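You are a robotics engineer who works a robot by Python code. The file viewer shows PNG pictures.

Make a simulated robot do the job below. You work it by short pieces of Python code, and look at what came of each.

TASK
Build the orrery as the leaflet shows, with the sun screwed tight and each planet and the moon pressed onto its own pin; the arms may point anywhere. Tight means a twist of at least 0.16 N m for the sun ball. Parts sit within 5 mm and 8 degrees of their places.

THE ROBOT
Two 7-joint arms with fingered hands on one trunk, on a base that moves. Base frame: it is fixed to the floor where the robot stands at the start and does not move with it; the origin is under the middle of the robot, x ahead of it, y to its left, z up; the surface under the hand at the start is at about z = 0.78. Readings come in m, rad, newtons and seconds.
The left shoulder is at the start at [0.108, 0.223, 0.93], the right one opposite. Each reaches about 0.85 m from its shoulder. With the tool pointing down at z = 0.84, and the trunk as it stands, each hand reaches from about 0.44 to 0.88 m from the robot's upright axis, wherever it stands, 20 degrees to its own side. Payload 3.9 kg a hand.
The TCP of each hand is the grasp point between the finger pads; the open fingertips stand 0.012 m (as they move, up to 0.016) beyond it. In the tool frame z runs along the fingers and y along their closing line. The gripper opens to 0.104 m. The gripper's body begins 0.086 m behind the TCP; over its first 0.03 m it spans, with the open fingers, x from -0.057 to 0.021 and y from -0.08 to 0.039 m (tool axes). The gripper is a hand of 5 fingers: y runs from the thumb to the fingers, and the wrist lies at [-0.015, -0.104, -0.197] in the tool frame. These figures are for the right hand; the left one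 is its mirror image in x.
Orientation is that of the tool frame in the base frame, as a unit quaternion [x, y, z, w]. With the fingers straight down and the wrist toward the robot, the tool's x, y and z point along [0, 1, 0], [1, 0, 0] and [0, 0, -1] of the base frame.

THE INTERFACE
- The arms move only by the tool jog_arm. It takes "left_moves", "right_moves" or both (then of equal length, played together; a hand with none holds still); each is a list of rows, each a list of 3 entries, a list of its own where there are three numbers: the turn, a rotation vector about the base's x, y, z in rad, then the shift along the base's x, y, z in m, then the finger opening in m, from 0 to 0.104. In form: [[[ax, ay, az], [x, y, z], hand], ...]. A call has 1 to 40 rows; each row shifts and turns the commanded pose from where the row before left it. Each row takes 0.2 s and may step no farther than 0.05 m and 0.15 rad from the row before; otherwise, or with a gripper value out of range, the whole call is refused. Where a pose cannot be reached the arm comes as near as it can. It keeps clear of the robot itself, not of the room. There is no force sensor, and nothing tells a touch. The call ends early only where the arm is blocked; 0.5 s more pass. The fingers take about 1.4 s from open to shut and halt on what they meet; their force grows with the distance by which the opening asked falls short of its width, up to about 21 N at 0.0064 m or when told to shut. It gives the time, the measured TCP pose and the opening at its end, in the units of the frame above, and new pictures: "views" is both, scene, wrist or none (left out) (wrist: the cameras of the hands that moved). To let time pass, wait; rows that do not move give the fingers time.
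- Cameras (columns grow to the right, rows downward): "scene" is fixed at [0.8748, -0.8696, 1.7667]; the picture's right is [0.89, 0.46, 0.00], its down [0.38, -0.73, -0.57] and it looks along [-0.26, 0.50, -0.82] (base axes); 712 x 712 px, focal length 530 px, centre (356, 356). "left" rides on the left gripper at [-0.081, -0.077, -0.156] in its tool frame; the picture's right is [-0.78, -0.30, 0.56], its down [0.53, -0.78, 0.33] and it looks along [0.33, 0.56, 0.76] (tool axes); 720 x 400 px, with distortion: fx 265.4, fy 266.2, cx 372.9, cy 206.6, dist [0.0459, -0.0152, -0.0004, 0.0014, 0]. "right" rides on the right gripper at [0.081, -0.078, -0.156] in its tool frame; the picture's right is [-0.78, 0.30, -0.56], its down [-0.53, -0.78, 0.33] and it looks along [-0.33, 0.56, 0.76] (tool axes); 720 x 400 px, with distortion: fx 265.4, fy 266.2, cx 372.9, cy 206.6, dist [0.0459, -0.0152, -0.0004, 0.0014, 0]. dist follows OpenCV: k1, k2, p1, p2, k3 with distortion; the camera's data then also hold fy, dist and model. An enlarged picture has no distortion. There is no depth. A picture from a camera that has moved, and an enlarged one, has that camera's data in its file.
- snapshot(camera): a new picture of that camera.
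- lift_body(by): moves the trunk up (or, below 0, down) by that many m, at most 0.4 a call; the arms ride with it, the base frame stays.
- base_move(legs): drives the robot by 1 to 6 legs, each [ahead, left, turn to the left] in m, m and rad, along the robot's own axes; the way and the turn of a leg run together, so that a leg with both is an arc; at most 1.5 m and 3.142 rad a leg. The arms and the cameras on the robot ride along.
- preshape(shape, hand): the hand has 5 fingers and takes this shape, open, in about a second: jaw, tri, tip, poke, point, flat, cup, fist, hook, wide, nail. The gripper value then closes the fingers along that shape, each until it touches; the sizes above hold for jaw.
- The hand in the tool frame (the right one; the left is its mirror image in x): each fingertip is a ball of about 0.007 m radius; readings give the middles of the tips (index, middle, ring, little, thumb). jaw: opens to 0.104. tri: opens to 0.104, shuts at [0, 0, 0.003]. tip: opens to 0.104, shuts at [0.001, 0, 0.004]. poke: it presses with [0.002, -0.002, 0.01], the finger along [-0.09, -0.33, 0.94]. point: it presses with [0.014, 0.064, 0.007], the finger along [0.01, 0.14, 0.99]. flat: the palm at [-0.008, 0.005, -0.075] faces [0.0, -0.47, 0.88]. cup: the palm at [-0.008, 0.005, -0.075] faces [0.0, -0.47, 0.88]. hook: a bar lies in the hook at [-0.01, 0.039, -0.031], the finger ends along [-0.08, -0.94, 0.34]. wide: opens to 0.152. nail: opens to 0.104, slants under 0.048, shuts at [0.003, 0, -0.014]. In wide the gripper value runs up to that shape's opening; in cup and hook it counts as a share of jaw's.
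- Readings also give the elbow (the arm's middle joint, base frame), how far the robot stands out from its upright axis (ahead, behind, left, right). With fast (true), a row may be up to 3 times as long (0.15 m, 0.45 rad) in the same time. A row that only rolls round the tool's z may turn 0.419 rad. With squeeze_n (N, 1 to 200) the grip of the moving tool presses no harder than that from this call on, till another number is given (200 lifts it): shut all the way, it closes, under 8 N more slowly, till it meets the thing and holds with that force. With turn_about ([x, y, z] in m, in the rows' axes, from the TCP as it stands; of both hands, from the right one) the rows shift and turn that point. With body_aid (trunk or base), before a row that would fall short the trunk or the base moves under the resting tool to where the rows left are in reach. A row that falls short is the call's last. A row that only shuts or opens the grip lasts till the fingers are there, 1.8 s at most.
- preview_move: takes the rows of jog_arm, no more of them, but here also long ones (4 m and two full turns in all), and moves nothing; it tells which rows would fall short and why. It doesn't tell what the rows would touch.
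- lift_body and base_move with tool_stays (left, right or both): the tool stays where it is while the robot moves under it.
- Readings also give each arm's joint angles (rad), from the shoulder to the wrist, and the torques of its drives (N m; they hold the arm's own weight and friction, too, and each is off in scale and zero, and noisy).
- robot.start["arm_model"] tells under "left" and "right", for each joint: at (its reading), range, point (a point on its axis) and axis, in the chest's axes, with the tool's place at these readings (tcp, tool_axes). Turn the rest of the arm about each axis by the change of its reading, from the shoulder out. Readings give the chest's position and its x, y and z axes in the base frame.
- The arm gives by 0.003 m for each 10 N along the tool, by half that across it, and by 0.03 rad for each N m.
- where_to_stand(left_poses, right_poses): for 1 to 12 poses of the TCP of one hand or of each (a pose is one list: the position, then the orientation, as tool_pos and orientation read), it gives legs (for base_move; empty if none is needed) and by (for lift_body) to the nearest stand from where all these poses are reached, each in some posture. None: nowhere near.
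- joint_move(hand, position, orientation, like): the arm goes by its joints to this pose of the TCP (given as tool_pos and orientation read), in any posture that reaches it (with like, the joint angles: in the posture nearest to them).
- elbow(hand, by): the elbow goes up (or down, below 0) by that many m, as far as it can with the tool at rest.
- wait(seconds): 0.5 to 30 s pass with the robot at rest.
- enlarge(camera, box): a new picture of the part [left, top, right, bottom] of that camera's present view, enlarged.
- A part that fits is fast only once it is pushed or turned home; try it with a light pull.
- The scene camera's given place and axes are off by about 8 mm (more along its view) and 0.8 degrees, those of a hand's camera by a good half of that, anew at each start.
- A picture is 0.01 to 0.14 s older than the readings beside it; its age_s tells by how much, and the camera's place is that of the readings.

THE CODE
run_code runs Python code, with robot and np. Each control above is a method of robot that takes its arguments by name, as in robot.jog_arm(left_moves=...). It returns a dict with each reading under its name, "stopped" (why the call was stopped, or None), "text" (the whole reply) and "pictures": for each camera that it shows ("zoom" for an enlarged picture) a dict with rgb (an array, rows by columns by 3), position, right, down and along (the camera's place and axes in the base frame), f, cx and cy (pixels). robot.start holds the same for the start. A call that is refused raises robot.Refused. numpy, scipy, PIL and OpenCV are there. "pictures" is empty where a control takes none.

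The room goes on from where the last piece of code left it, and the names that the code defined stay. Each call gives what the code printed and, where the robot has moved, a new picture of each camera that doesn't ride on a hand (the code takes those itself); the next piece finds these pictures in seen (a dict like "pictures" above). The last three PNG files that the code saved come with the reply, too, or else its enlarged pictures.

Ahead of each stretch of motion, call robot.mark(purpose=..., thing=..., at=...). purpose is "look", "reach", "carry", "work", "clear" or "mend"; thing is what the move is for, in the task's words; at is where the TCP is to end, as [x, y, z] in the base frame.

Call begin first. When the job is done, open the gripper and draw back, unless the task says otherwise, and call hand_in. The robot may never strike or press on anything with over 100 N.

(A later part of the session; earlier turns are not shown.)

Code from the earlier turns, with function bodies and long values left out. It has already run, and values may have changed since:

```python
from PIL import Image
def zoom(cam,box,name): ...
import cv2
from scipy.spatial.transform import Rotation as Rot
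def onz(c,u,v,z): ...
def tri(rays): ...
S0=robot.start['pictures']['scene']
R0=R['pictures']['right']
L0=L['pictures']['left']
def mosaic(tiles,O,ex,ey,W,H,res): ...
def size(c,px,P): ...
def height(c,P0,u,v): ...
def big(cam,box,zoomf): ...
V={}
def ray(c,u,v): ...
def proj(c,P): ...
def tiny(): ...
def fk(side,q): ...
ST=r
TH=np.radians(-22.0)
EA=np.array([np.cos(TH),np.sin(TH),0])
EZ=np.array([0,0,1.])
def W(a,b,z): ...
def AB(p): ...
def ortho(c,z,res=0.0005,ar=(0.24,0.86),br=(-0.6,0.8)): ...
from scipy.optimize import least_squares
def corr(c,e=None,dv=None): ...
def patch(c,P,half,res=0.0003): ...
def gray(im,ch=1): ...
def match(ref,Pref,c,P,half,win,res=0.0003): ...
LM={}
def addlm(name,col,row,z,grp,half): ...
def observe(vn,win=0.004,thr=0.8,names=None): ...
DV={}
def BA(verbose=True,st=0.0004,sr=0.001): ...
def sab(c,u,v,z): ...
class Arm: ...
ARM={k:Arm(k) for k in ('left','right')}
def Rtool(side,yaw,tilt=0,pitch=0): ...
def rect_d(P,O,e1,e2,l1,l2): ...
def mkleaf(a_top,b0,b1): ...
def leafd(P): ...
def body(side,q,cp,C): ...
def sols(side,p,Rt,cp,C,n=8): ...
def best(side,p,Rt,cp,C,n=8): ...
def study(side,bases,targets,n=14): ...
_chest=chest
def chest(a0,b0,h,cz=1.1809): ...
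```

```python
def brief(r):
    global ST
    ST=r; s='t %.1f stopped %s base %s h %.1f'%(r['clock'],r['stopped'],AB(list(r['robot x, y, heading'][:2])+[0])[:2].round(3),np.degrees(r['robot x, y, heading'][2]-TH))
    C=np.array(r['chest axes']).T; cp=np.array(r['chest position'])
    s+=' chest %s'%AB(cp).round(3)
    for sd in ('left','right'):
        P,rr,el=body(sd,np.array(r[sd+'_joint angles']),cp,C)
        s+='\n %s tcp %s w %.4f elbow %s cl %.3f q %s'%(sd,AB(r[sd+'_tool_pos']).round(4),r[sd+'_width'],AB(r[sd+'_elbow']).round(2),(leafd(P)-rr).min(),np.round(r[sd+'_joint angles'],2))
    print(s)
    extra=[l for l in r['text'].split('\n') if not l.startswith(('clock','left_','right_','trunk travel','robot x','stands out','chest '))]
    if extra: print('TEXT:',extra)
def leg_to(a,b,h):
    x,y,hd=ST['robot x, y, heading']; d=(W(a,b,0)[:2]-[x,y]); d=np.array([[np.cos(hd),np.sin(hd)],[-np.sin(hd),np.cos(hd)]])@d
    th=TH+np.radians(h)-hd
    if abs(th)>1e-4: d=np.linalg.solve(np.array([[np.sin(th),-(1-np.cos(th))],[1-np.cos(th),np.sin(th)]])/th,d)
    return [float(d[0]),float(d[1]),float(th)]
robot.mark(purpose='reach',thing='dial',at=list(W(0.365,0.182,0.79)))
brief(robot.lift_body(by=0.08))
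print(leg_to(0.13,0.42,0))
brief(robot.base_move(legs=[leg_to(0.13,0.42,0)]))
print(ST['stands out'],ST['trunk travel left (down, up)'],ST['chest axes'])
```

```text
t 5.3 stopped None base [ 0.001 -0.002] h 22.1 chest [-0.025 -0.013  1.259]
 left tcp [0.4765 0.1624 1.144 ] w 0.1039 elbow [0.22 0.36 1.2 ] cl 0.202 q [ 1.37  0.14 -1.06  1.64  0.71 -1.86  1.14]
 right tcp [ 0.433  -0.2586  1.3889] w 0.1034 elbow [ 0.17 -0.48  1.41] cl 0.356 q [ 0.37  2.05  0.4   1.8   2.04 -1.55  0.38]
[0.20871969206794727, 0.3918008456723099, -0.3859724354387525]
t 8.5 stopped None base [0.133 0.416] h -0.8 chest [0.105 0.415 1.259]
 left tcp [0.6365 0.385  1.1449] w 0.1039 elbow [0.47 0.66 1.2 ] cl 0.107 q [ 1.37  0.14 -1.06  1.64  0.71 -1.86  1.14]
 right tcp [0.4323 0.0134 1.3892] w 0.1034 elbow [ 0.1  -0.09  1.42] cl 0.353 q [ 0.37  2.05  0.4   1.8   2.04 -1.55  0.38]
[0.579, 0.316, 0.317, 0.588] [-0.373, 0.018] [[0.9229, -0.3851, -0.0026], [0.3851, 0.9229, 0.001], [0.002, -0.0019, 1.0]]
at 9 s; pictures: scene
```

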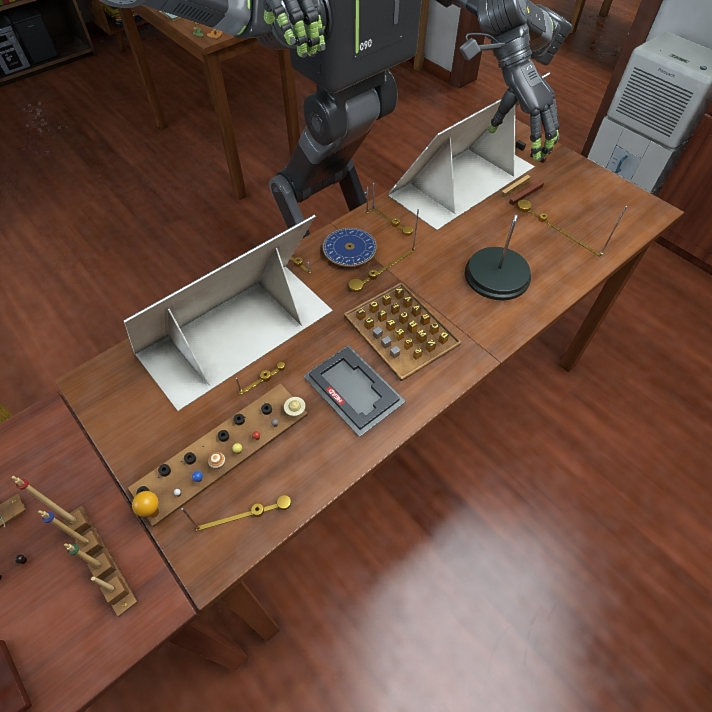

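```python
V['L1']=big('left',[240,60,720,400],3)
V['R2']=big('right',[0,60,480,400],3)
for vn in ('L1','R2'): print(vn,observe(vn,0.008,0.8))
BA()
Image.fromarray(V['L1']['rgb']).resize((V['L1']['rgb'].shape[1]*2//3,V['L1']['rgb'].shape[0]*2//3)).save('l.png')
Image.fromarray(V['R2']['rgb']).resize((V['R2']['rgb'].shape[1]//2,V['R2']['rgb'].shape[0]//2)).save('r.png')
```

```text
L1 14
R2 33
scene [ 3.4  6.5  7.  -1.2  2.1 -3.6] +- [0.9 1.6 2.1 1.9 2.1 2.7]
left [  1.9  -4.7   2.6   3.6  -1.4 -10.4] +- [1.9 1.6 2.  1.9 1.7 2.5]
right [-4.4  7.2 -1.9 -1.  -1.   3.6] +- [1.6 1.4 2.1 2.  1.8 2.5]
S0 36 med mm 0.02 [] 
L0 29 med mm 0.03 [] [ 0.6 -0.6 -1.2 -0.2 -0.4 -0.2]
R0 18 med mm 0.03 [] [ 0.3 -0.5 -0.1 -0.3 -0.2  0.3]
R1 28 med mm 0.03 [] [-0.   0.2 -0.6  0.3  0.2 -0.4]
L1 14 med mm 0.05 [] [-0.5  0.4  1.3  0.2  0.4  0.1]
R2 33 med mm 0.03 [] [-0.4  0.6  0.6 -0.   0.   0.2]
let z 0.8073; mon z 0.7972; sh z 0.7816;
at 9 s; pictures: l.png, r.png
```

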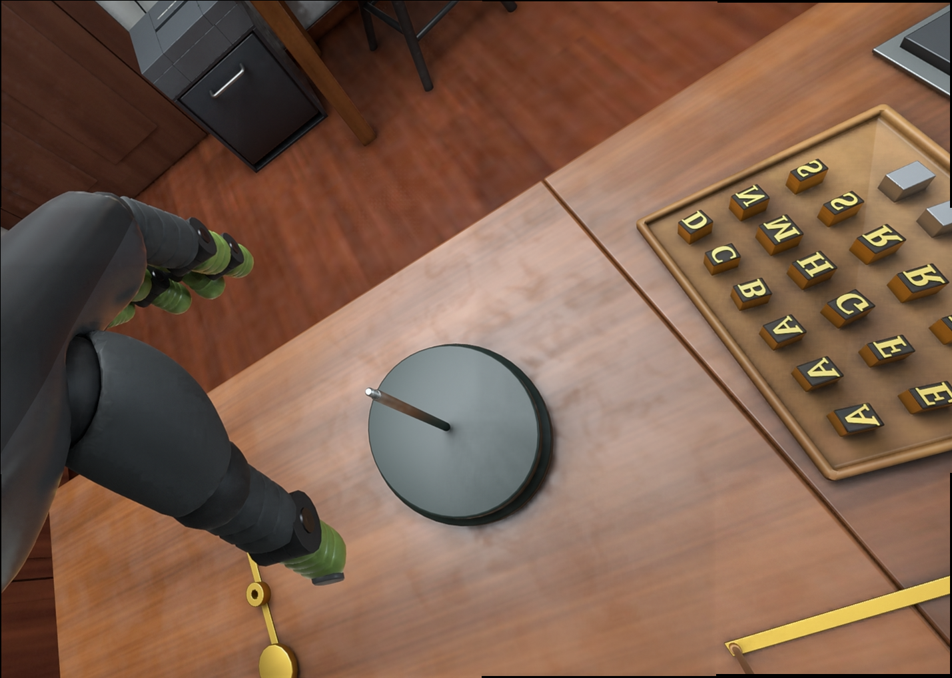

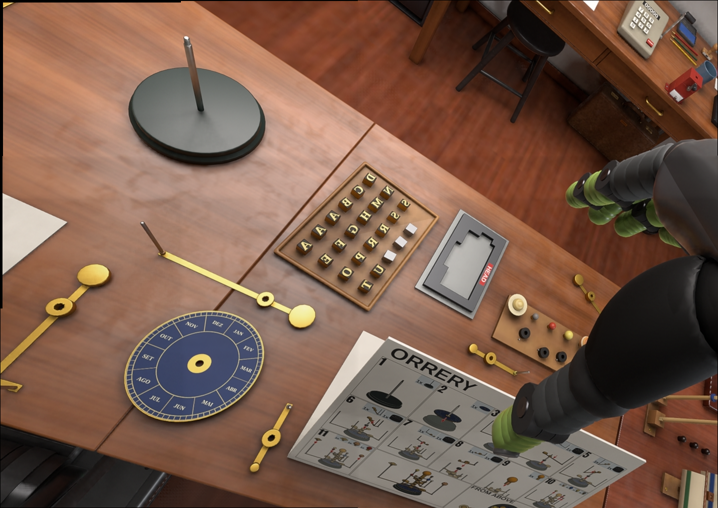

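```python
from scipy.interpolate import PchipInterpolator
from scipy.spatial.transform import Slerp
def pose(sd): return np.array(ST[sd+'_tool_pos']),Rot.from_quat(ST[sd+'_orientation']).as_matrix()
GRIP={'left':0.104,'right':0.104}
CMD={sd:pose(sd) for sd in GRIP}
def path(sd,wps,n=None,vmax=0.045,wmax=0.135,start=None):
    """wps: list of (pos,R or None,grip or None). Smooth path from the present pose; returns poses"""
    p0,R0_=start or pose(sd); Ps=[p0];Rs=[R0_];Gs=[GRIP[sd]]
    for w in wps:
        Ps.append(np.array(w[0],float)); Rs.append(Rs[-1] if len(w)<2 or w[1] is None else w[1]); Gs.append(Gs[-1] if len(w)<3 or w[2] is None else w[2])
    Ps=np.array(Ps); RR=Rot.from_matrix(np.array(Rs))
    d=np.maximum(np.linalg.norm(np.diff(Ps,axis=0),axis=1)/vmax,(RR[1:]*RR[:-1].inv()).magnitude()/wmax).clip(0.3,None)
    s=np.concatenate([[0],np.cumsum(d)]); f=PchipInterpolator(s,Ps); sl=Slerp(s,RR)
    N=n or max(1,int(np.ceil(s[-1])))
    while True:
        w=np.ones(N)
        if N>=3: w[0]=0.6; w[-1]=0.45
        if N>=6: w[-2]=0.8
        t=np.concatenate([[0],np.cumsum(w)])/w.sum()*s[-1]; t[-1]=s[-1]
        P=f(t); Q=sl(t); dp=np.diff(P,axis=0); dr=(Q[1:]*Q[:-1].inv()).as_rotvec()
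        if n or (np.linalg.norm(dp,axis=1).max()<=min(0.0495,vmax*1.1) and np.linalg.norm(dr,axis=1).max()<=min(0.148,wmax*1.1)): break
        N+=1
    G=np.interp(t,s,Gs)[1:]
    return [[dr[i].tolist(),dp[i].tolist(),float(G[i])] for i in range(N)],P,Q
def simcl(sd,P,Q,center=0.0):
    C=np.array(ST['chest axes']).T; cp=np.array(ST['chest position']); q=np.array(ST[sd+'_joint angles']); out=[]
    for p,Rm in zip(P[1:],Q[1:].as_matrix()):
        q,ok=ARM[sd].ik(C.T@(p-cp),C.T@Rm,q,center=center); B,r,el=body(sd,q,cp,C); out.append((ok,(leafd(B)-r).min(),ARM[sd].margin(q)))
    o=np.array(out); return 'ok %s mincl %.3f minmargin %.2f end q %s elbow %s'%(o[:,0].all(),o[:,1].min(),o[:,2].min(),q.round(2),AB(el).round(2))
def go(left=None,right=None,dry=False,vmax=0.045,wmax=0.135,**kw):
    pl={sd:w for sd,w in (('left',left),('right',right)) if w}
    N=max(len(path(sd,w,vmax=vmax,wmax=wmax)[0]) for sd,w in pl.items())
    res={sd:path(sd,w,N,vmax=vmax,wmax=wmax) for sd,w in pl.items()}
    args={sd+'_moves':r[0] for sd,r in res.items()}
    if dry:
        for sd,r in res.items(): print(sd,N,simcl(sd,r[1],r[2]))
        print(robot.preview_move(**args)['text'].split('\n')[0]); return
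    r=robot.jog_arm(**args,**kw)
    for sd in res: GRIP[sd]=res[sd][0][-1][2]; CMD[sd]=(res[sd][1][-1],res[sd][2][-1].as_matrix())
    brief(r)
    for sd in res:
        p,Rm=pose(sd); print('  ',sd,'err mm',(AB(p-CMD[sd][0])*1000).round(1),'deg',np.degrees(AB(Rot.from_matrix(Rm@CMD[sd][1].T).as_rotvec())).round(2))
    return r
R_obs=Rtool('left',-55,0,-38); P_obs=W(0.56,0.76,1.20)-R_obs@[0.015,-0.104,-0.197]; print(AB(P_obs))
R_d=Rtool('right',0,12)
go(left=[(P_obs,R_obs,0.06)],right=[(W(0.40,0.16,1.15),Rtool('right',0,6)),(W(0.365,0.175,0.90),R_d)],dry=True)
robot.mark(purpose='reach',thing='dial',at=list(W(0.365,0.175,0.80)))
brief(robot.preshape(shape='wide',hand='right')); GRIP['right']=0.152
print(ST['right_fingertips']); tiny()
```

```text
[0.6643 0.5849 1.1088]
left 13 ok True mincl 0.049 minmargin 0.20 end q [ 0.82  0.98 -0.73  1.75  1.89 -0.63 -0.69] elbow [0.3  0.9  1.14]
right 13 ok False mincl 0.063 minmargin 0.00 end q [ 0.56  1.51 -1.51  2.51 -0.03 -0.81  1.7 ] elbow [ 0.16 -0.13  1.23]
right hand would fall short: row 6, 7, 8, 9, 10, 11, 12, 13 (row 6: joint 4 at its end (1 is at the shoulder); short by 0.037 m and 0.017 rad; no clear posture reaches the last pose from here; it does with the base 0.0 m ahead and 0.1 to the left; it does with the tool turned by [0.105, 0.244, 0.052] rad about the base axes; with body_aid the robot looks for a place from which the rows are in reach)
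t 9.4 stopped None base [0.133 0.416] h -0.9 chest [0.103 0.414 1.26 ]
 left tcp [0.6361 0.383  1.1444] w 0.1039 elbow [0.47 0.66 1.2 ] cl 0.108 q [ 1.37  0.14 -1.06  1.64  0.71 -1.86  1.14]
 right tcp [0.4321 0.0114 1.389 ] w 0.1509 elbow [ 0.1  -0.09  1.42] cl 0.355 q [ 0.37  2.05  0.4   1.8   2.04 -1.55  0.38]
[[0.0063, 0.0813, -0.0144], [-0.0105, 0.0823, -0.0124], [-0.0271, 0.0801, -0.0147], [-0.0446, 0.0743, -0.0333], [-0.0002, -0.0843, -0.0151]]
at 9 s; pictures: scene, t.png
```

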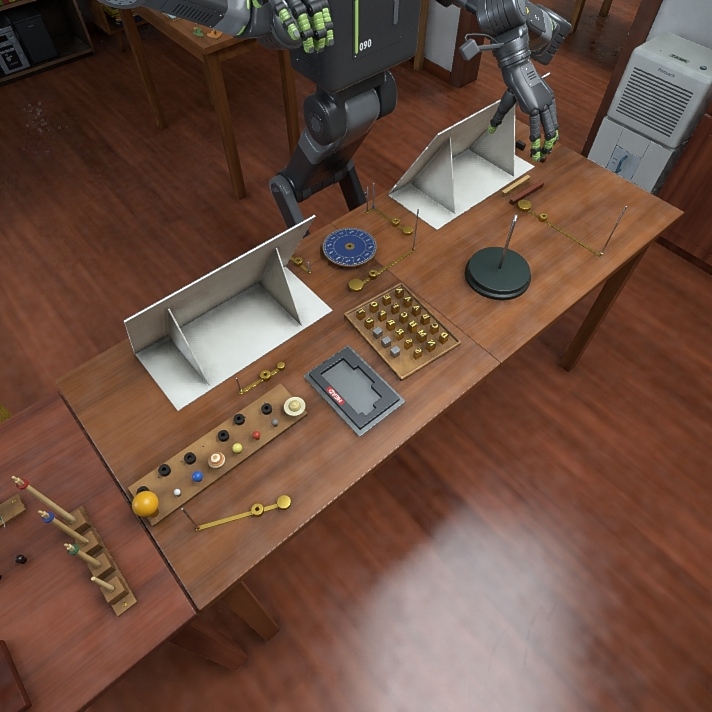

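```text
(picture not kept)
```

```python
R_d=Rtool('right',8,17)
Lw=[(P_obs+[0,0,0.01],R_obs,0.06)]
Rw=[(W(0.52,0.13,1.20),Rtool('right',4,5)),(W(0.49,0.18,1.0),Rtool('right',8,12)),(W(0.385,0.18,0.85),R_d)]
go(left=Lw,right=Rw,dry=True)
```

```text
left 16 ok True mincl 0.053 minmargin 0.19 end q [ 0.82  0.97 -0.7   1.74  1.88 -0.66 -0.67] elbow [0.3  0.9  1.14]
right 16 ok False mincl 0.061 minmargin 0.00 end q [-1.15  1.74  0.13  2.34 -0.73 -0.4   2.42] elbow [ 0.2  -0.13  1.27]
right hand would fall short: row 15, 16 (row 15: joint 1 at its end (1 is at the shoulder); short by 0.022 m and 0.0 rad; another posture of the arm reaches the last pose; with body_aid the robot looks for a place from which the rows are in reach)
at 9 s; pictures: scene
```

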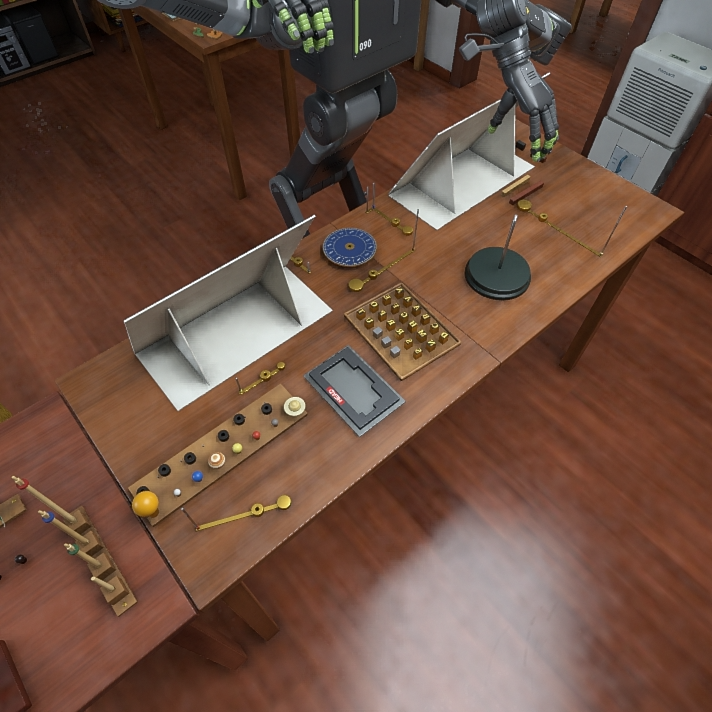

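```python
def now_chest(): return np.array(ST['chest position']),np.array(ST['chest axes']).T
def family(sd,p,Rt,cpC=None,n=40):
    cp,C=cpC or now_chest(); o=sols(sd,p,Rt,cp,C,n); o.sort(key=lambda s:s[3][2])
    last=None
    for s in o:
        if s[1]>0.02 and (last is None or np.abs(s[2]-last).max()>0.25): print('   cl %.3f m %.2f q %s el %s'%(s[0],s[1],s[2].round(2),s[3].round(2))); last=s[2]
for nm,p,Rt in [('dial',W(0.365,0.18,0.786),R_d),('above',W(0.385,0.18,0.85),R_d),('mid',W(0.49,0.18,1.0),Rtool('right',8,12)),('post',W(0.678,0.402,0.99),Rtool('right',20,17)),('postlo',W(0.678,0.402,0.81),Rtool('right',20,17))]:
    print(nm); family('right',p,Rt)
```

```text
dial
   cl 0.060 m 0.10 q [-0.4  -0.3   0.58  2.16  0.64 -1.39 -0.73] el [0.03 0.28 0.96]
   cl 0.060 m 0.36 q [-0.56  0.04  0.32  2.16  0.72 -1.13 -0.4 ] el [-0.02  0.17  0.97]
   cl 0.060 m 0.06 q [-0.62  0.25  0.19  2.16 -2.41  0.98  2.94] el [-0.03  0.11  0.99]
   cl 0.060 m 0.36 q [-0.63  0.29  0.17  2.16  0.72 -0.95 -0.16] el [-0.03  0.1   1.  ]
   cl 0.060 m 0.36 q [-0.65  0.54  0.02  2.16  0.67 -0.78  0.11] el [-0.02  0.03  1.02]
   cl 0.060 m 0.36 q [-0.63  0.81 -0.16  2.16  0.51 -0.61  0.49] el [ 0.02 -0.04  1.06]
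   cl 0.060 m 0.36 q [-0.58  0.95 -0.29  2.16  0.36 -0.55  0.75] el [ 0.04 -0.07  1.09]
   cl 0.060 m 0.36 q [-0.47  1.09 -0.47  2.16  0.17 -0.5   1.06] el [ 0.08 -0.09  1.11]
   cl 0.060 m 0.36 q [-0.3   1.19 -0.71  2.16 -0.02 -0.49  1.35] el [ 0.11 -0.11  1.13]
   cl 0.060 m 0.03 q [ 1.21 -0.37  2.48  2.16 -0.34 -1.71 -2.35] el [0.42 0.3  1.14]
   cl 0.060 m 0.36 q [-0.15  1.24 -0.89  2.16 -0.13 -0.5   1.5 ] el [ 0.13 -0.11  1.14]
   cl 0.060 m 0.05 q [ 1.23 -0.35  2.5   2.16 -0.35 -1.7  -2.37] el [0.43 0.29 1.14]
   cl 0.060 m 0.36 q [ 0.06  1.28 -1.15  2.16 -0.24 -0.51  1.67] el [ 0.15 -0.12  1.15]
   cl 0.060 m 0.36 q [ 0.39  1.31 -1.52  2.16 -0.35 -0.54  1.86] el [ 0.18 -0.12  1.16]
   cl 0.060 m 0.36 q [ 0.79  1.29 -1.98  2.16 -0.47 -0.59  2.06] el [ 0.21 -0.12  1.18]
   cl 0.060 m 0.29 q [ 1.05  1.24 -2.28  2.16 -0.55 -0.64  2.21] el [ 0.23 -0.11  1.19]
   cl 0.060 m 0.03 q [ 1.25  1.16 -2.53  2.16 -0.62 -0.7   2.37] el [ 0.26 -0.1   1.2 ]
above
   cl 0.064 m 0.20 q [-0.36 -0.18  0.5   2.32  0.62 -1.53 -0.48] el [0.04 0.24 0.95]
   cl 0.064 m 0.20 q [-0.58  0.46  0.16  2.32  0.71 -1.06  0.11] el [-0.01  0.05  1.  ]
   cl 0.064 m 0.13 q [-0.6   0.62  0.08  2.32 -2.46  0.95 -2.87] el [0.   0.   1.03]
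   cl 0.064 m 0.20 q [-0.61  0.71  0.04  2.32  0.66 -0.9   0.35] el [ 0.01 -0.02  1.04]
   cl 0.064 m 0.20 q [-0.59  0.98 -0.12  2.32  0.53 -0.73  0.69] el [ 0.05 -0.08  1.1 ]
   cl 0.064 m 0.17 q [-0.55  1.08 -0.21  2.32 -2.69  0.67 -2.3 ] el [ 0.07 -0.09  1.12]
   cl 0.064 m 0.03 q [-0.44  1.23 -0.39  2.32 -2.83  0.61 -2.04] el [ 0.1  -0.11  1.15]
   cl 0.064 m 0.20 q [-0.41  1.25 -0.44  2.32  0.28 -0.6   1.14] el [ 0.11 -0.12  1.15]
   cl 0.064 m 0.20 q [-0.13  1.36 -0.77  2.32  0.12 -0.58  1.39] el [ 0.14 -0.12  1.18]
   cl 0.064 m 0.20 q [ 0.11  1.4  -1.05  2.32  0.05 -0.57  1.5 ] el [ 0.15 -0.13  1.19]
   cl 0.064 m 0.20 q [ 0.48  1.42 -1.45  2.32 -0.03 -0.57  1.63] el [ 0.17 -0.13  1.2 ]
   cl 0.064 m 0.05 q [ 1.45 -0.35  2.5   2.32 -0.5  -1.69 -2.38] el [0.45 0.29 1.21]
   cl 0.064 m 0.05 q [ 1.46  1.33 -2.51  2.32 -0.28 -0.61  2.02] el [ 0.22 -0.12  1.23]
mid
   cl 0.085 m 0.02 q [ 0.21  0.08  0.28  2.36  0.48 -1.99 -0.04] el [0.22 0.16 0.94]
   cl 0.085 m 0.15 q [ 0.12  0.49  0.09  2.36  0.74 -1.72  0.35] el [0.19 0.04 0.98]
   cl 0.085 m 0.15 q [ 0.12  0.82 -0.08  2.36  0.86 -1.47  0.59] el [ 0.18 -0.05  1.04]
   cl 0.085 m 0.15 q [ 0.22  1.1  -0.31  2.36  0.91 -1.23  0.79] el [ 0.19 -0.1   1.11]
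   cl 0.085 m 0.15 q [ 0.66  1.33 -0.86  2.36  0.92 -1.    0.99] el [ 0.2  -0.12  1.19]
   cl 0.085 m 0.15 q [ 0.94  1.37 -1.18  2.36  0.91 -0.94  1.04] el [ 0.21 -0.13  1.22]
   cl 0.085 m 0.15 q [-0.81  1.97  0.4   2.36  0.74 -0.61  1.47] el [ 0.25 -0.11  1.34]
post
   cl 0.107 m 0.31 q [ 0.67 -0.09 -0.25  1.51  0.37 -1.53  0.13] el [0.36 0.22 1.02]
   cl 0.062 m 0.08 q [ 0.64 -0.32  0.01  1.51  0.13 -1.59 -0.11] el [0.34 0.29 1.02]
   cl 0.106 m 0.48 q [ 0.73  0.08 -0.45  1.52  0.54 -1.44  0.3 ] el [0.37 0.17 1.03]
   cl 0.054 m 0.67 q [ 0.86  0.27 -0.74  1.51  0.75 -1.29  0.51] el [0.39 0.12 1.06]
   cl 0.051 m 0.85 q [ 1.13  0.45 -1.19  1.51  0.99 -1.04  0.74] el [0.41 0.07 1.14]
   cl 0.089 m 0.89 q [ 1.31  0.49 -1.46  1.51  1.1  -0.88  0.85] el [0.43 0.05 1.19]
postlo
   cl 0.083 m 0.20 q [ 0.48 -0.2  -0.07  1.17  0.27 -1.09 -0.2 ] el [0.3  0.26 0.98]
   cl 0.113 m 0.38 q [ 0.52 -0.02 -0.35  1.17  0.45 -1.03  0.  ] el [0.32 0.21 0.98]
   cl 0.074 m 0.16 q [ 0.48 -0.25  0.    1.17  0.23 -1.11 -0.26] el [0.3  0.27 0.99]
   cl 0.120 m 0.46 q [ 0.55  0.06 -0.5   1.17  0.53 -0.98  0.11] el [0.33 0.18 0.99]
   cl 0.065 m 0.11 q [ 0.48 -0.3   0.08  1.17  0.17 -1.12 -0.32] el [0.3  0.28 0.99]
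   cl 0.107 m 0.51 q [ 0.58  0.1  -0.58  1.17  0.58 -0.95  0.17] el [0.33 0.17 1.  ]
   cl 0.050 m 0.03 q [ 0.49 -0.37  0.21  1.17  0.1  -1.13 -0.41] el [0.3  0.31 1.  ]
   cl 0.101 m 0.53 q [ 0.6   0.12 -0.63  1.17  0.6  -0.93  0.19] el [0.33 0.16 1.  ]
   cl 0.050 m 0.03 q [ 0.49 -0.37  0.21  1.17  0.1  -1.13 -0.41] el [0.3  0.31 1.  ]
   cl 0.084 m 0.59 q [ 0.65  0.19 -0.76  1.17  0.67 -0.88  0.28] el [0.35 0.14 1.01]
   cl 0.053 m 0.70 q [ 0.8   0.3  -1.1   1.17  0.82 -0.74  0.49] el [0.37 0.11 1.05]
   cl 0.050 m 0.38 q [ 0.83  0.31 -1.15  1.17 -2.3   0.72 -2.63] el [0.38 0.11 1.05]
   cl 0.048 m 0.72 q [ 0.85  0.32 -1.2   1.17  0.86 -0.7   0.55] el [0.38 0.1  1.06]
   cl 0.044 m 0.76 q [ 1.04  0.36 -1.55  1.17  0.97 -0.55  0.75] el [0.41 0.09 1.1 ]
   cl 0.093 m 0.53 q [ 1.3   0.3  -2.04  1.17  1.04 -0.32  1.09] el [0.44 0.11 1.17]
at 9 s; pictures: none, as the robot has not moved
```

```python
def jsim(sd,p,Rt,like):
    cp,C=now_chest(); q1,ok=ARM[sd].ik(C.T@(p-cp),C.T@Rt,like); q0=np.array(ST[sd+'_joint angles']); out=[]
    for s in np.linspace(0,1,9):
        q=q0+(q1-q0)*s; B,r,el=body(sd,q,cp,C); t,Rm,_,_=ARM[sd].fk(q); t=C@t+cp
        out.append(min((leafd(B)-r).min(),leafd(t[None])[0]-0.09)); print('  ',AB(t).round(2),round(out[-1],3))
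    print(ok,q1.round(2)); return q1,min(out)
def jm(sd,p,Rt,like):
    r=robot.joint_move(hand=sd,position=[float(x) for x in p],orientation=[float(x) for x in Rot.from_matrix(Rt).as_quat()],like=[float(x) for x in like]); CMD[sd]=(np.array(p),Rt); brief(r)
pm,Rm_=W(0.50,0.19,1.02),Rtool('right',8,12)
q1,cl=jsim('right',pm,Rm_,[0.15,0.7,0,2.3,0.8,-1.55,0.5])
if cl>0.04:
    jm('right',pm,Rm_,q1)
    go(left=Lw,right=[(W(0.385,0.18,0.85),R_d)],dry=True)
```

```text
[0.43 0.01 1.39] 0.261
   [ 0.45 -0.01  1.33] 0.197
   [ 0.46 -0.02  1.26] 0.133
   [ 0.48 -0.01  1.2 ] 0.073
   [0.49 0.01 1.15] 0.021
   [0.5  0.05 1.1 ] -0.013
   [0.5  0.09 1.06] -0.002
   [0.5  0.14 1.03] 0.04
   [0.5  0.19 1.02] 0.09
True [ 0.23  0.69 -0.07  2.35  0.83 -1.64  0.55]
at 9 s; pictures: none, as the robot has not moved
```

```python
pm,Rm_=W(0.56,0.23,1.13),Rtool('right',10,14)
q1,cl=jsim('right',pm,Rm_,[0.7,0.8,-0.4,2.1,1.2,-1.6,0.6])
if cl>0.04:
    jm('right',pm,Rm_,q1)
    Rw=[(W(0.49,0.185,0.97),Rtool('right',8,16)),(W(0.385,0.18,0.85),R_d)]
    go(left=Lw,right=Rw,dry=True)
```

```text
[0.43 0.01 1.39] 0.261
   [ 0.44 -0.01  1.34] 0.212
   [ 0.46 -0.02  1.29] 0.162
   [ 0.48 -0.01  1.25] 0.115
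   [0.5  0.01 1.2 ] 0.078
   [0.52 0.05 1.17] 0.059
   [0.54 0.1  1.14] 0.071
   [0.55 0.16 1.13] 0.11
   [0.56 0.23 1.13] 0.078
True [ 0.86  0.76 -0.43  2.14  1.08 -1.69  0.78]
t 12.7 stopped None base [0.133 0.416] h -0.9 chest [0.106 0.415 1.26 ]
 left tcp [0.6365 0.3832 1.1427] w 0.1039 elbow [0.47 0.66 1.2 ] cl 0.109 q [ 1.37  0.14 -1.06  1.64  0.71 -1.86  1.14]
 right tcp [0.5599 0.2292 1.1296] w 0.1520 elbow [ 0.32 -0.07  1.17] cl 0.127 q [ 1.06  0.96 -0.72  2.16  1.2  -1.47  0.89]
left 9 ok True mincl 0.052 minmargin 0.22 end q [ 0.84  0.99 -0.74  1.76  1.89 -0.63 -0.67] elbow [0.3  0.9  1.14]
right 9 ok True mincl 0.056 minmargin 0.18 end q [-0.05  1.38 -0.87  2.32  0.07 -0.57  1.45] elbow [ 0.15 -0.13  1.18]
every row is in reach
at 13 s; pictures: scene
```

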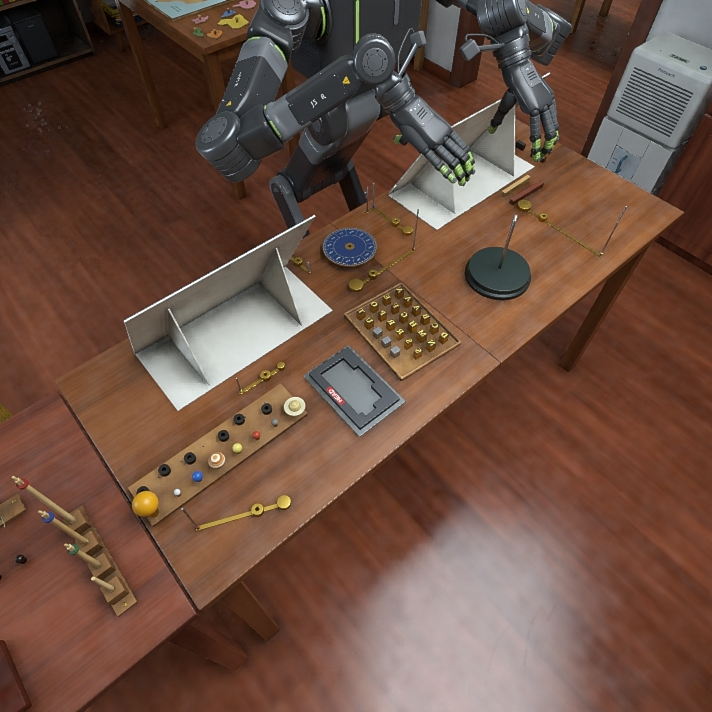

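```python
V['R3']=big('right',[40,60,420,400],3); print(observe('R3',0.005,0.8))
Lw=[(P_obs+[0,0,0.03],R_obs,0.06)]
go(left=Lw,right=Rw)
V['R4']=big('right',[0,60,480,400],2); V['L2']=big('left',[400,60,720,400],3)
for vn in ('R4','L2'): print(vn,observe(vn,0.005,0.8))
BA()
Image.fromarray(V['R4']['rgb']).save('r.png')
Image.fromarray(V['L2']['rgb']).resize((V['L2']['rgb'].shape[1]*2//3,V['L2']['rgb'].shape[0]*2//3)).save('l.png')
```

```text
12
t 15.6 stopped None base [0.133 0.416] h -0.9 chest [0.103 0.417 1.258]
 left tcp [0.6633 0.5853 1.1391] w 0.0590 elbow [0.31 0.91 1.16] cl 0.093 q [ 0.9   1.01 -0.75  1.77  1.89 -0.65 -0.61]
 right tcp [0.387  0.1783 0.8511] w 0.1520 elbow [ 0.15 -0.13  1.19] cl 0.066 q [-0.02  1.39 -0.9   2.33  0.08 -0.57  1.46]
TEXT: ["left joints allow a turn about the tool's z of: [2.618, -0.175]", "right joints allow a turn about the tool's z of: [1.92, -0.349]"]
   left err mm [-0.9  0.4  0.3] deg [-0.23  0.27  0.  ]
   right err mm [ 2.  -1.7  1.1] deg [-0.05  0.05 -0.12]
R4 15
L2 0
scene [ 3.6  6.4  7.3 -1.2  3.4 -0.7] +- [0.9 1.1 1.1 1.6 1.9 1.6]
left [ 1.7 -3.9  2.9  4.6  0.1 -8.1] +- [1.3 1.4 1.4 1.4 1.3 1.8]
right [-5.4  7.5 -2.3 -3.4 -0.7  4.9] +- [1.  0.8 1.1 1.2 1.6 1.8]
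S0 36 med mm 0.02 [] 
L0 29 med mm 0.04 [] [ 0.5 -0.7 -1.3 -0.2 -0.4 -0.2]
R0 18 med mm 0.02 [] [ 0.2 -0.4 -0.1 -0.2 -0.1  0.3]
R1 28 med mm 0.02 [] [ 0.   0.2 -0.6  0.4  0.2 -0.5]
L1 14 med mm 0.05 [] [-0.4  0.5  1.4  0.3  0.4  0.2]
R2 33 med mm 0.04 [] [-0.5  0.8  0.4 -0.1  0.1  0.3]
R3 12 med mm 0.04 [] [-0.6 -0.3  0.4 -0.2  0.2 -0.1]
R4 15 med mm 0.03 [] [ 0.6  0.  -0.3 -0.  -0.4  0.1]
let z 0.8043; mon z 0.7942; sh z 0.7788;
at 16 s; pictures: scene, r.png, l.png
```

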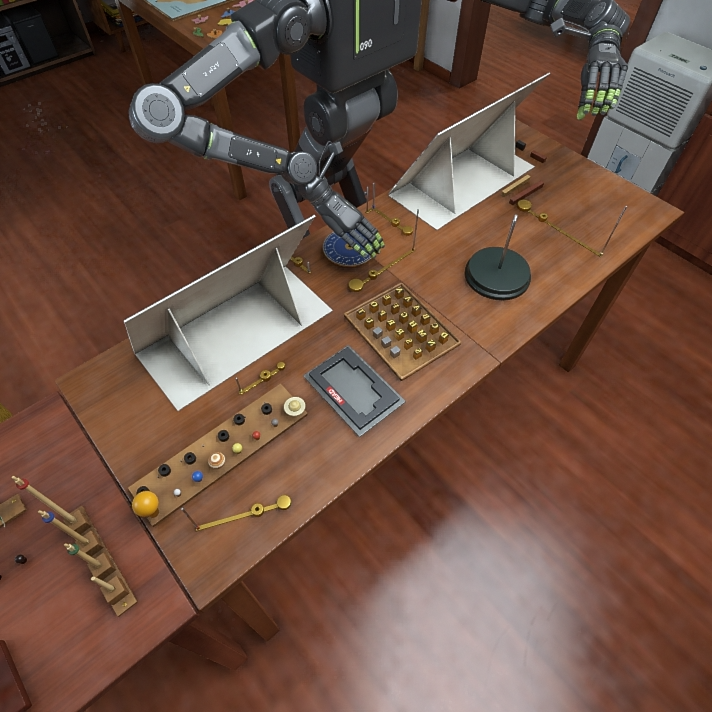

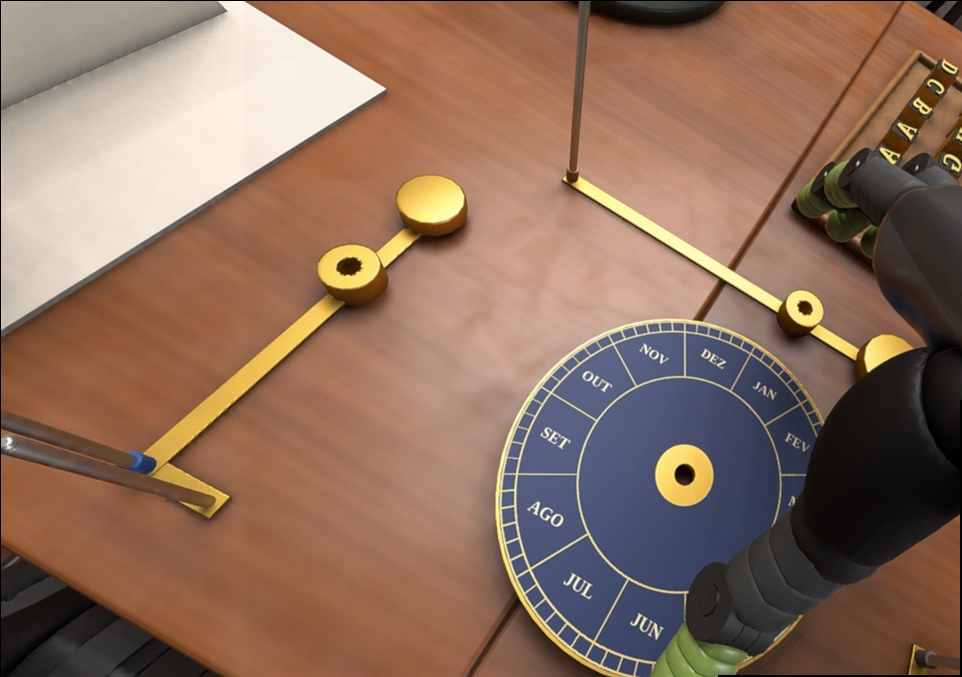

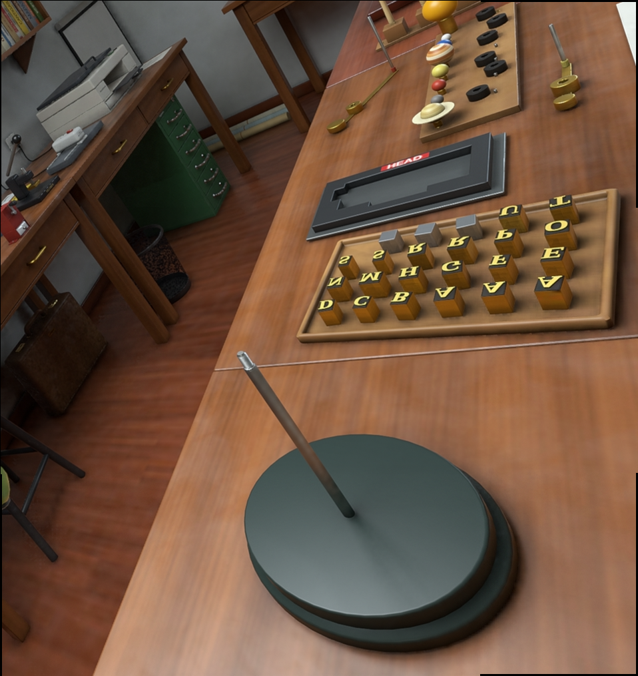

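```python
print(observe('L2',0.015,0.7)); BA(False); print(observe('L2',0.004,0.75)); BA()
from scipy.ndimage import map_coordinates
def cv_(v): return corr(V[v],dv=DV.get(v))
def circ(P,Rr,n=EZ,k=72,a0=0,a1=360):
    n=np.array(n,float)/np.linalg.norm(n); e1=EA-n*(EA@n); e1/=np.linalg.norm(e1); e2=np.cross(n,e1)
    t=np.radians(np.linspace(a0,a1,k,endpoint=False)); return P+Rr*(np.cos(t)[:,None]*e1+np.sin(t)[:,None]*e2)
def edges(c,pts,nrm,w,pol=0,ch=None):
    """strongest colour edge along nrm within +-w px"""
    if '_f' not in c: c['_f']=cv2.GaussianBlur(c['rgb'].astype(np.float32),(0,0),0.8)
    s=np.arange(-w,w+0.01,0.5); X=pts[:,None,:]+s[None,:,None]*nrm[:,None,:]
    im=cv2.remap(c['_f'],X[...,0].astype(np.float32),X[...,1].astype(np.float32),cv2.INTER_LINEAR,borderMode=cv2.BORDER_REPLICATE)
    g=im[:,2:]-im[:,:-2]
    m=np.linalg.norm(g,axis=2) if pol==0 else (pol*(g@np.array(ch or [1,1,1.]))/np.linalg.norm(ch or [1,1,1.]))
    i=m[:,1:-1].argmax(1)+1; r_=np.arange(len(pts)); a,b,d=m[r_,i-1],m[r_,i],m[r_,i+1]
    off=s[i+1]+0.5*(0.5*(a-d)/np.minimum(a-2*b+d,-1e-6)).clip(-1,1)
    return pts+off[:,None]*nrm,b
def circ_edges(c,P,Rr,wmm,n=EZ,a0=0,a1=360,pol=0,ch=None,k=90,thr=3):
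    C3=circ(P,Rr,n,k,a0,a1); p=proj(c,C3); t=proj(c,circ(P,Rr,n,k,a0+1,a1+1))-p; nr=np.stack([t[:,1],-t[:,0]],1); nr/=np.linalg.norm(nr,axis=1)[:,None]
    nr*=np.sign(((p-proj(c,P))*nr).sum(1))[:,None]
    sc=c['f']/((P-c['position'])@c['along'])
    E,m=edges(c,p,nr,max(2,wmm*0.001*sc),pol,ch); h,w=c['rgb'].shape[:2]
    ok=(m>thr)&(E[:,0]>3)&(E[:,0]<w-4)&(E[:,1]>3)&(E[:,1]<h-4)
    return E[ok]
def rays(c,E):
    d=((E[:,0:1]+0.5-c['cx'])/c['f'])*c['right']+((E[:,1:2]+0.5-c['cy'])/c['f'])*c['down']+c['along']; return d/np.linalg.norm(d,axis=1)[:,None]
def circ_res(c,E,P,Rr,n=EZ):
    d=rays(c,E); o=c['position']; X=o+d*(((P-o)@n)/(d@n))[:,None]; return np.linalg.norm(X-P,axis=1)-Rr
def fitcirc(cs,P,Rr,wmm=1.5,free='xyR',n=EZ,**kw):
    """cs: corrected camera or list. free: which of x,y,z,R"""
    cs=cs if isinstance(cs,list) else [cs]; x=np.array([*P,Rr],float); idx=['xyzR'.index(k) for k in free]
    for w in (wmm,wmm*0.6,min(wmm*0.4,0.6),min(wmm*0.3,0.5)):
        Es=[circ_edges(c,x[:3],x[3],w,n,**kw) for c in cs]
        def f(v):
            y=x.copy(); y[idx]=v; return np.concatenate([circ_res(c,E,y[:3],y[3],n) for c,E in zip(cs,Es)])*1000
        s=least_squares(f,x[idx],loss='cauchy',f_scale=max(0.08,w*0.15),x_scale=0.001); x[idx]=s.x
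    return x[:3],x[3],float(np.median(np.abs(s.fun))),len(s.fun)
cs=[cv_(v) for v in ('R4','R2','R1','L0','S0')]
P0=np.mean([LM[f'mon{i}']['P'] for i in range(12)],0); print(AB(P0))
for Rr,pol,ch in ((0.012,-1,[1,1,-1]),(0.0043,1,None)):
    p,r_,e,n_=fitcirc(cs,P0,Rr,2,'xyzR',pol=pol,ch=ch); print(AB(p),r_,e,n_)
    if Rr>0.01: DIAL=p
print(fitcirc(cs[0],DIAL,0.07,1.5,'R',a0=30,a1=170,pol=-1))
```

```text
22
20
scene [ 3.7  6.   7.  -3.   0.7 -1.7] +- [0.8 1.  0.9 1.4 1.6 1.3]
left [  1.   -4.2   2.3   4.    1.  -11.8] +- [1.1 1.  1.  1.4 0.7 0.7]
right [-5.3  7.8 -2.8 -2.7  0.3  1.4] +- [0.9 0.8 1.  0.7 1.4 1. ]
S0 36 med mm 0.02 [] 
L0 29 med mm 0.03 [] [ 0.8 -0.7 -0.9 -0.4 -0.3 -0.1]
R0 18 med mm 0.03 [] [ 0.3 -0.6  0.1 -0.2 -0.1  0.2]
R1 28 med mm 0.02 [] [ 0.1  0.  -0.4  0.4  0.1 -0.5]
L1 14 med mm 0.06 [] [0.2 1.3 1.2 0.6 0.2 0.1]
R2 33 med mm 0.03 [] [-0.7  1.5  0.1  0.1  0.2  0.4]
R3 12 med mm 0.05 [] [-0.7 -0.6  0.4 -0.3  0.2 -0.2]
R4 15 med mm 0.03 [] [ 0.7 -0.  -0.3 -0.1 -0.4  0. ]
L2 20 med mm 0.03 [] [-0.9 -0.8 -0.2 -0.2  0.1 -0.1]
let z 0.8073; mon z 0.7972; sh z 0.7817; 
[0.3631 0.1796 0.7972]
[0.3637 0.1801 0.7972] 0.012079343943101634 0.0319451913986463 450
[0.3637 0.18   0.7971] 0.004159357361480551 0.04232284338788603 450
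(array([0.4047, 0.0307, 0.7972]), np.float64(0.07006896615455652), 0.03586161358032358, 90)
at 16 s; pictures: none, as the robot has not moved
```

```python
def cyl_edges(c,P,Rr,z0,z1,wmm,ax=EZ,k=40,thr=3):
    zs=np.linspace(z0,z1,k); A=P+((zs-P[2])/ax[2])[:,None]*ax; v=A-c['position']; side=np.cross(v,ax); side/=np.linalg.norm(side,axis=1)[:,None]; out=[]
    sc=c['f']/((A.mean(0)-c['position'])@c['along']); h,w=c['rgb'].shape[:2]
    for sg in (1,-1):
        p=proj(c,A+sg*Rr*side); t=p[-1]-p[0]; nr=np.array([t[1],-t[0]]); nr/=np.linalg.norm(nr)
        E,m=edges(c,p,np.tile(nr,(k,1)),max(2,wmm*0.001*sc)); ok=(m>thr)&(E[:,0]>3)&(E[:,0]<w-4)&(E[:,1]>3)&(E[:,1]<h-4); out.append((sg,E[ok]))
    return out
def cyl_res(c,es,P,Rr,ax=EZ):
    o=[]
    for sg,E in es:
        d=rays(c,E); s=np.cross(d,ax); s/=np.linalg.norm(s,axis=1)[:,None]; o.append(sg*(s@(c['position']-P))-Rr)
    return np.concatenate(o)
def fitcyl(cs,P,Rr,z0,z1,wmm=1.5,freeR=True,tilt=False):
    cs=cs if isinstance(cs,list) else [cs]; x=np.array([P[0],P[1],Rr,0,0]); idx=[0,1]+([2] if freeR else [])+([3,4] if tilt else []); x0=x.copy()
    def un(y): a=np.array([y[3],y[4],1]); return np.array([y[0],y[1],P[2]]),y[2],a/np.linalg.norm(a)
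    for w in (wmm,wmm*0.6,min(wmm*0.4,0.6),min(wmm*0.3,0.5)):
        p,r_,a=un(x); Es=[cyl_edges(c,p,r_,z0,z1,w,a) for c in cs]
        def f(v):
            y=x.copy(); y[idx]=v; p,r_,a=un(y); return np.concatenate([cyl_res(c,E,p,r_,a)*1000 for c,E in zip(cs,Es)]+[(y-x0)[:3]*10,(y-x0)[3:]*0.3])
        s=least_squares(f,x[idx],loss='cauchy',f_scale=max(0.08,w*0.15),x_scale=0.001); x[idx]=s.x
    return (*un(x),float(np.median(np.abs(s.fun))))
def look(cam,P,half,name=None,dv=None):
    """enlarged, corrected picture round P (half = half height in m)"""
    c0=robot.snapshot(camera=cam)['pictures'][cam]; c0['cam']=cam; cc=corr(c0); u,v=proj(cc,P); d=(P-cc['position'])@cc['along']
    Wd,H=(712,712) if cam=='scene' else (720,400)
    hh=max(half/d*cc['f'],H/16); ww=hh*Wd/H
    l=min(max(u-ww,0),Wd-2*ww); t=min(max(v-hh,0),H-2*hh)
    z=robot.enlarge(camera=cam,box=[int(round(x)) for x in (l,t,l+2*ww,t+2*hh)])['pictures']['zoom']; z['cam']=cam
    if name: Image.fromarray(z['rgb']).save(name)
    return corr(z,dv=dv)
def draw(c,items,name,crop=None,scale=1):
    im=np.ascontiguousarray(c['rgb']).copy()
    if scale!=1: im=cv2.resize(im,None,fx=scale,fy=scale,interpolation=cv2.INTER_CUBIC)
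    for it in items:
        p=(proj(c,np.atleast_2d(it))+0.5)*scale-0.5
        for q in p: cv2.circle(im,(int(round(q[0]*16)),int(round(q[1]*16))),(16 if len(p)>8 else 36),(0,255,255) if len(p)>8 else (255,0,255),-1,cv2.LINE_AA,4)
    if crop is not None:
        u,v=(proj(c,crop[0])*scale).astype(int); h=crop[1]; im=im[max(0,v-h):v+h,max(0,u-h):u+h]
    if name: Image.fromarray(im).save(name)
    return im
cs=[cv_(v) for v in ('L2','L1','R2','R3','S0')]
p,r_,a,e=fitcyl(cs,W(0.677,0.401,0.9),0.004,0.83,0.95,3,tilt=True); print(AB(p),r_,a,e); POST=p.copy()
pb,rb,e,n_=fitcirc([cv_('L2'),cv_('R2'),cv_('L1')],np.array([*POST[:2],0.81]),0.075,4,'xyzR'); print(AB(pb),rb,e)
zl=look('left',np.array([*POST[:2],0.965]),0.015,dv=DV['L2']); zs=look('scene',np.array([*POST[:2],0.965]),0.02)
it=[circ(np.array([*POST[:2],z]),rr,k=24) for z,rr in ((0.975,0.003),(0.961,0.004))]
draw(zl,it,'l.png'); draw(zs,it,'s.png',crop=(np.array([*POST[:2],0.965]),100),scale=2)
```

```text
[0.6766 0.4009 0.9   ] 0.003907821505796428 [0.001  0.0003 1.    ] 0.05340093814647836
[0.6769 0.401  0.8089] 0.07480860708716125 0.2799896454218284
at 16 s; pictures: l.png, s.png
```

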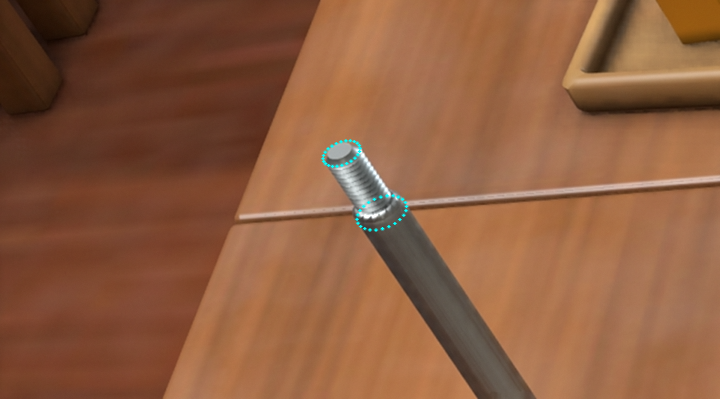

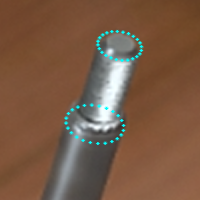

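```python
POST=W(0.6766,0.4009,0.9757)
def hoff(Rm):
    """horizontal unit vectors along the tool's x and y"""
    y=Rm[:,1].copy(); y[2]=0; y/=np.linalg.norm(y); return np.cross(EZ,y),y
hx,hy=hoff(R_d)
Pg=DIAL-0.002*EZ-0.010*EZ-0.005*hx+0.001*hy; print(AB(Pg))
robot.mark(purpose='reach',thing='dial',at=list(Pg))
go(right=[(Pg+[0,0,0.035],R_d),(Pg+[0,0,0.013],R_d)],vmax=0.02)
def tips(sd):
    p,Rm=pose(sd); return p+np.array(ST[sd+'_fingertips'])@Rm.T
for t in tips('right'): print(AB(t), np.linalg.norm((t-DIAL)[:2]).round(4))
z=look('scene',DIAL,0.12); draw(z,list(tips('right')),'s.png')
z=look('right',DIAL,0.075); draw(z,list(tips('right'))+[circ(DIAL,0.012,k=24)],'r.png')
```

```text
[0.3654 0.1752 0.7852]
t 16.8 stopped None base [0.133 0.416] h -0.9 chest [0.103 0.417 1.258]
 left tcp [0.6632 0.5851 1.1392] w 0.0590 elbow [0.31 0.91 1.16] cl 0.093 q [ 0.9   1.01 -0.75  1.77  1.89 -0.65 -0.61]
 right tcp [0.3643 0.1773 0.7973] w 0.1520 elbow [ 0.14 -0.12  1.15] cl 0.061 q [-0.15  1.3  -0.9   2.2  -0.15 -0.51  1.56]
TEXT: ["right joints allow a turn about the tool's z of: [2.094, -5.236]"]
   right err mm [-1.1  2.  -0.9] deg [ 0.05 -0.01 -0.13]
[0.4446 0.1902 0.8129] 0.0815
[0.4488 0.1744 0.8066] 0.0853
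[0.452  0.1566 0.805 ] 0.0913
[0.4479 0.1344 0.8195] 0.0958
[0.2817 0.1625 0.8121] 0.0839
at 17 s; pictures: scene, s.png, r.png
```

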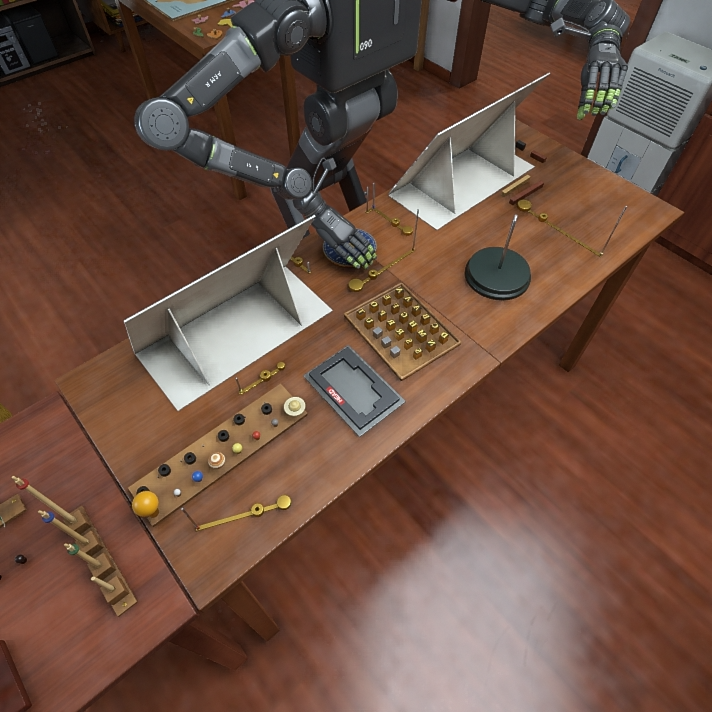

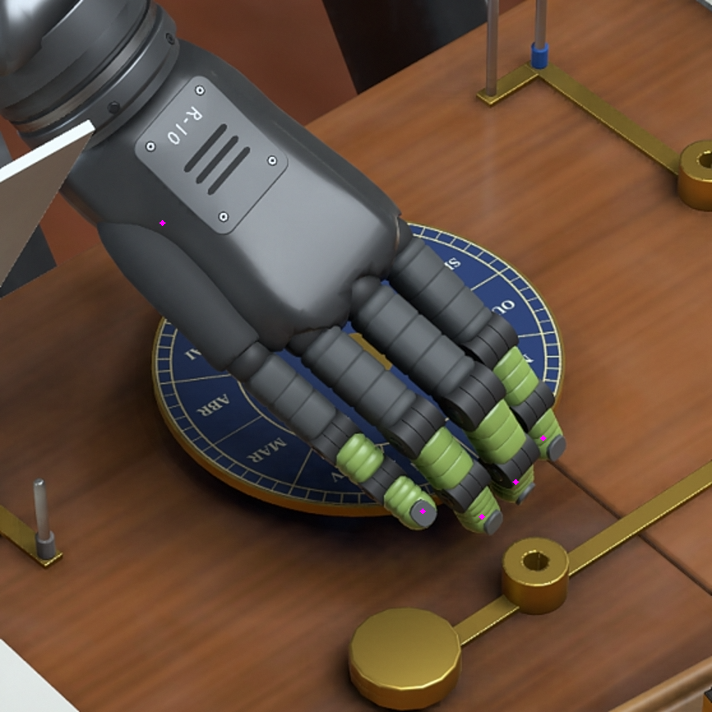

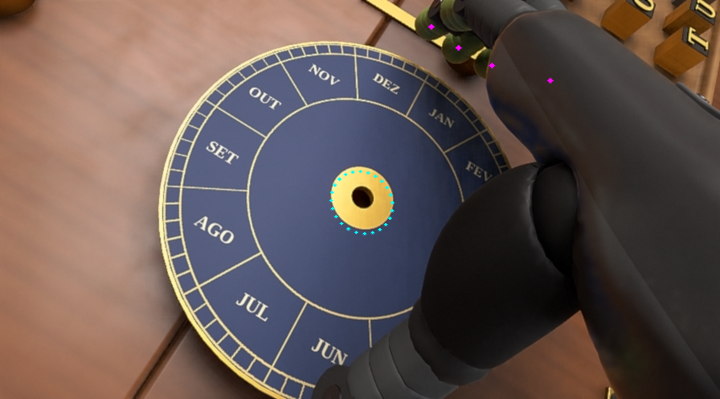

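```python
MOUNT={}
for sd,c in (('left',L0),('right',R0)):
    Rt=Rot.from_quat(robot.start[sd+'_orientation']).as_matrix(); Rc=np.stack([c['right'],c['down'],c['along']],1); u,_,vt=np.linalg.svd(Rc); Rc=u@vt
    MOUNT[sd]=(Rt.T@(c['position']-np.array(robot.start[sd+'_tool_pos'])),Rt.T@Rc); print(MOUNT[sd][0],MOUNT[sd][1].T.ravel())
def tool_of(c,sd):
    Rc=np.stack([c['right'],c['down'],c['along']],1); u,_,vt=np.linalg.svd(Rc); Rt=u@vt@MOUNT[sd][1].T
    return c['position']-Rt@MOUNT[sd][0],Rt
def settled(sd): return tool_of(robot.snapshot(camera=sd)['pictures'][sd],sd)
print('R4 settled',AB(tool_of(V['R4'],'right')[0]),'now',AB(settled('right')[0]),AB(pose('right')[0]))
V['R5']=big('right',[150,160,400,400],3); print(observe('R5',0.005,0.8)); BA()
```

```text
[-0.0793 -0.0786 -0.1533] [-0.7772 -0.295   0.5557  0.5337 -0.7769  0.334   0.3332  0.5562  0.7613]
[ 0.082  -0.0774 -0.1548] [-0.7765  0.2936 -0.5575 -0.5336 -0.777   0.334  -0.3352  0.5568  0.76  ]
R4 settled [0.3849 0.1796 0.85  ] now [0.364  0.178  0.7986] [0.3643 0.1773 0.7973]
6
scene [ 3.7  6.6  7.5 -3.  -0.  -1.5] +- [0.8 1.  0.9 1.3 1.5 1.2]
left [  1.4  -3.8   2.9   3.    0.6 -11.7] +- [1.  1.  1.  1.3 0.7 0.7]
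right [-5.4  7.8 -1.9 -2.8 -0.3  1.3] +- [0.9 0.8 0.9 0.7 1.3 0.9]
S0 36 med mm 0.02 [] 
L0 29 med mm 0.03 [] [ 0.9 -0.9 -1.  -0.4 -0.3 -0.2]
R0 18 med mm 0.03 [] [ 0.6 -0.7  0.2 -0.2 -0.3  0.2]
R1 28 med mm 0.03 [] [ 0.3 -0.  -0.4  0.3  0.  -0.4]
L1 14 med mm 0.06 [] [0.1 1.4 1.2 0.6 0.2 0.1]
R2 33 med mm 0.03 [] [-0.6  1.4  0.1  0.1  0.2  0.3]
R3 12 med mm 0.05 [] [-0.4 -0.4  0.3 -0.2  0.1 -0.3]
R4 15 med mm 0.04 [] [ 1.2 -0.  -0.3 -0.1 -0.9 -0.1]
L2 20 med mm 0.03 [] [-0.9 -0.7 -0.2 -0.2  0.2  0. ]
R5 6 med mm 0.06 [] [-1.3  0.   0.   0.   0.9  0.3]
let z 0.8083; mon z 0.7982; sh z 0.7828;
at 17 s; pictures: 172_zoom.png, 173_zoom.png, 174_zoom.png
```

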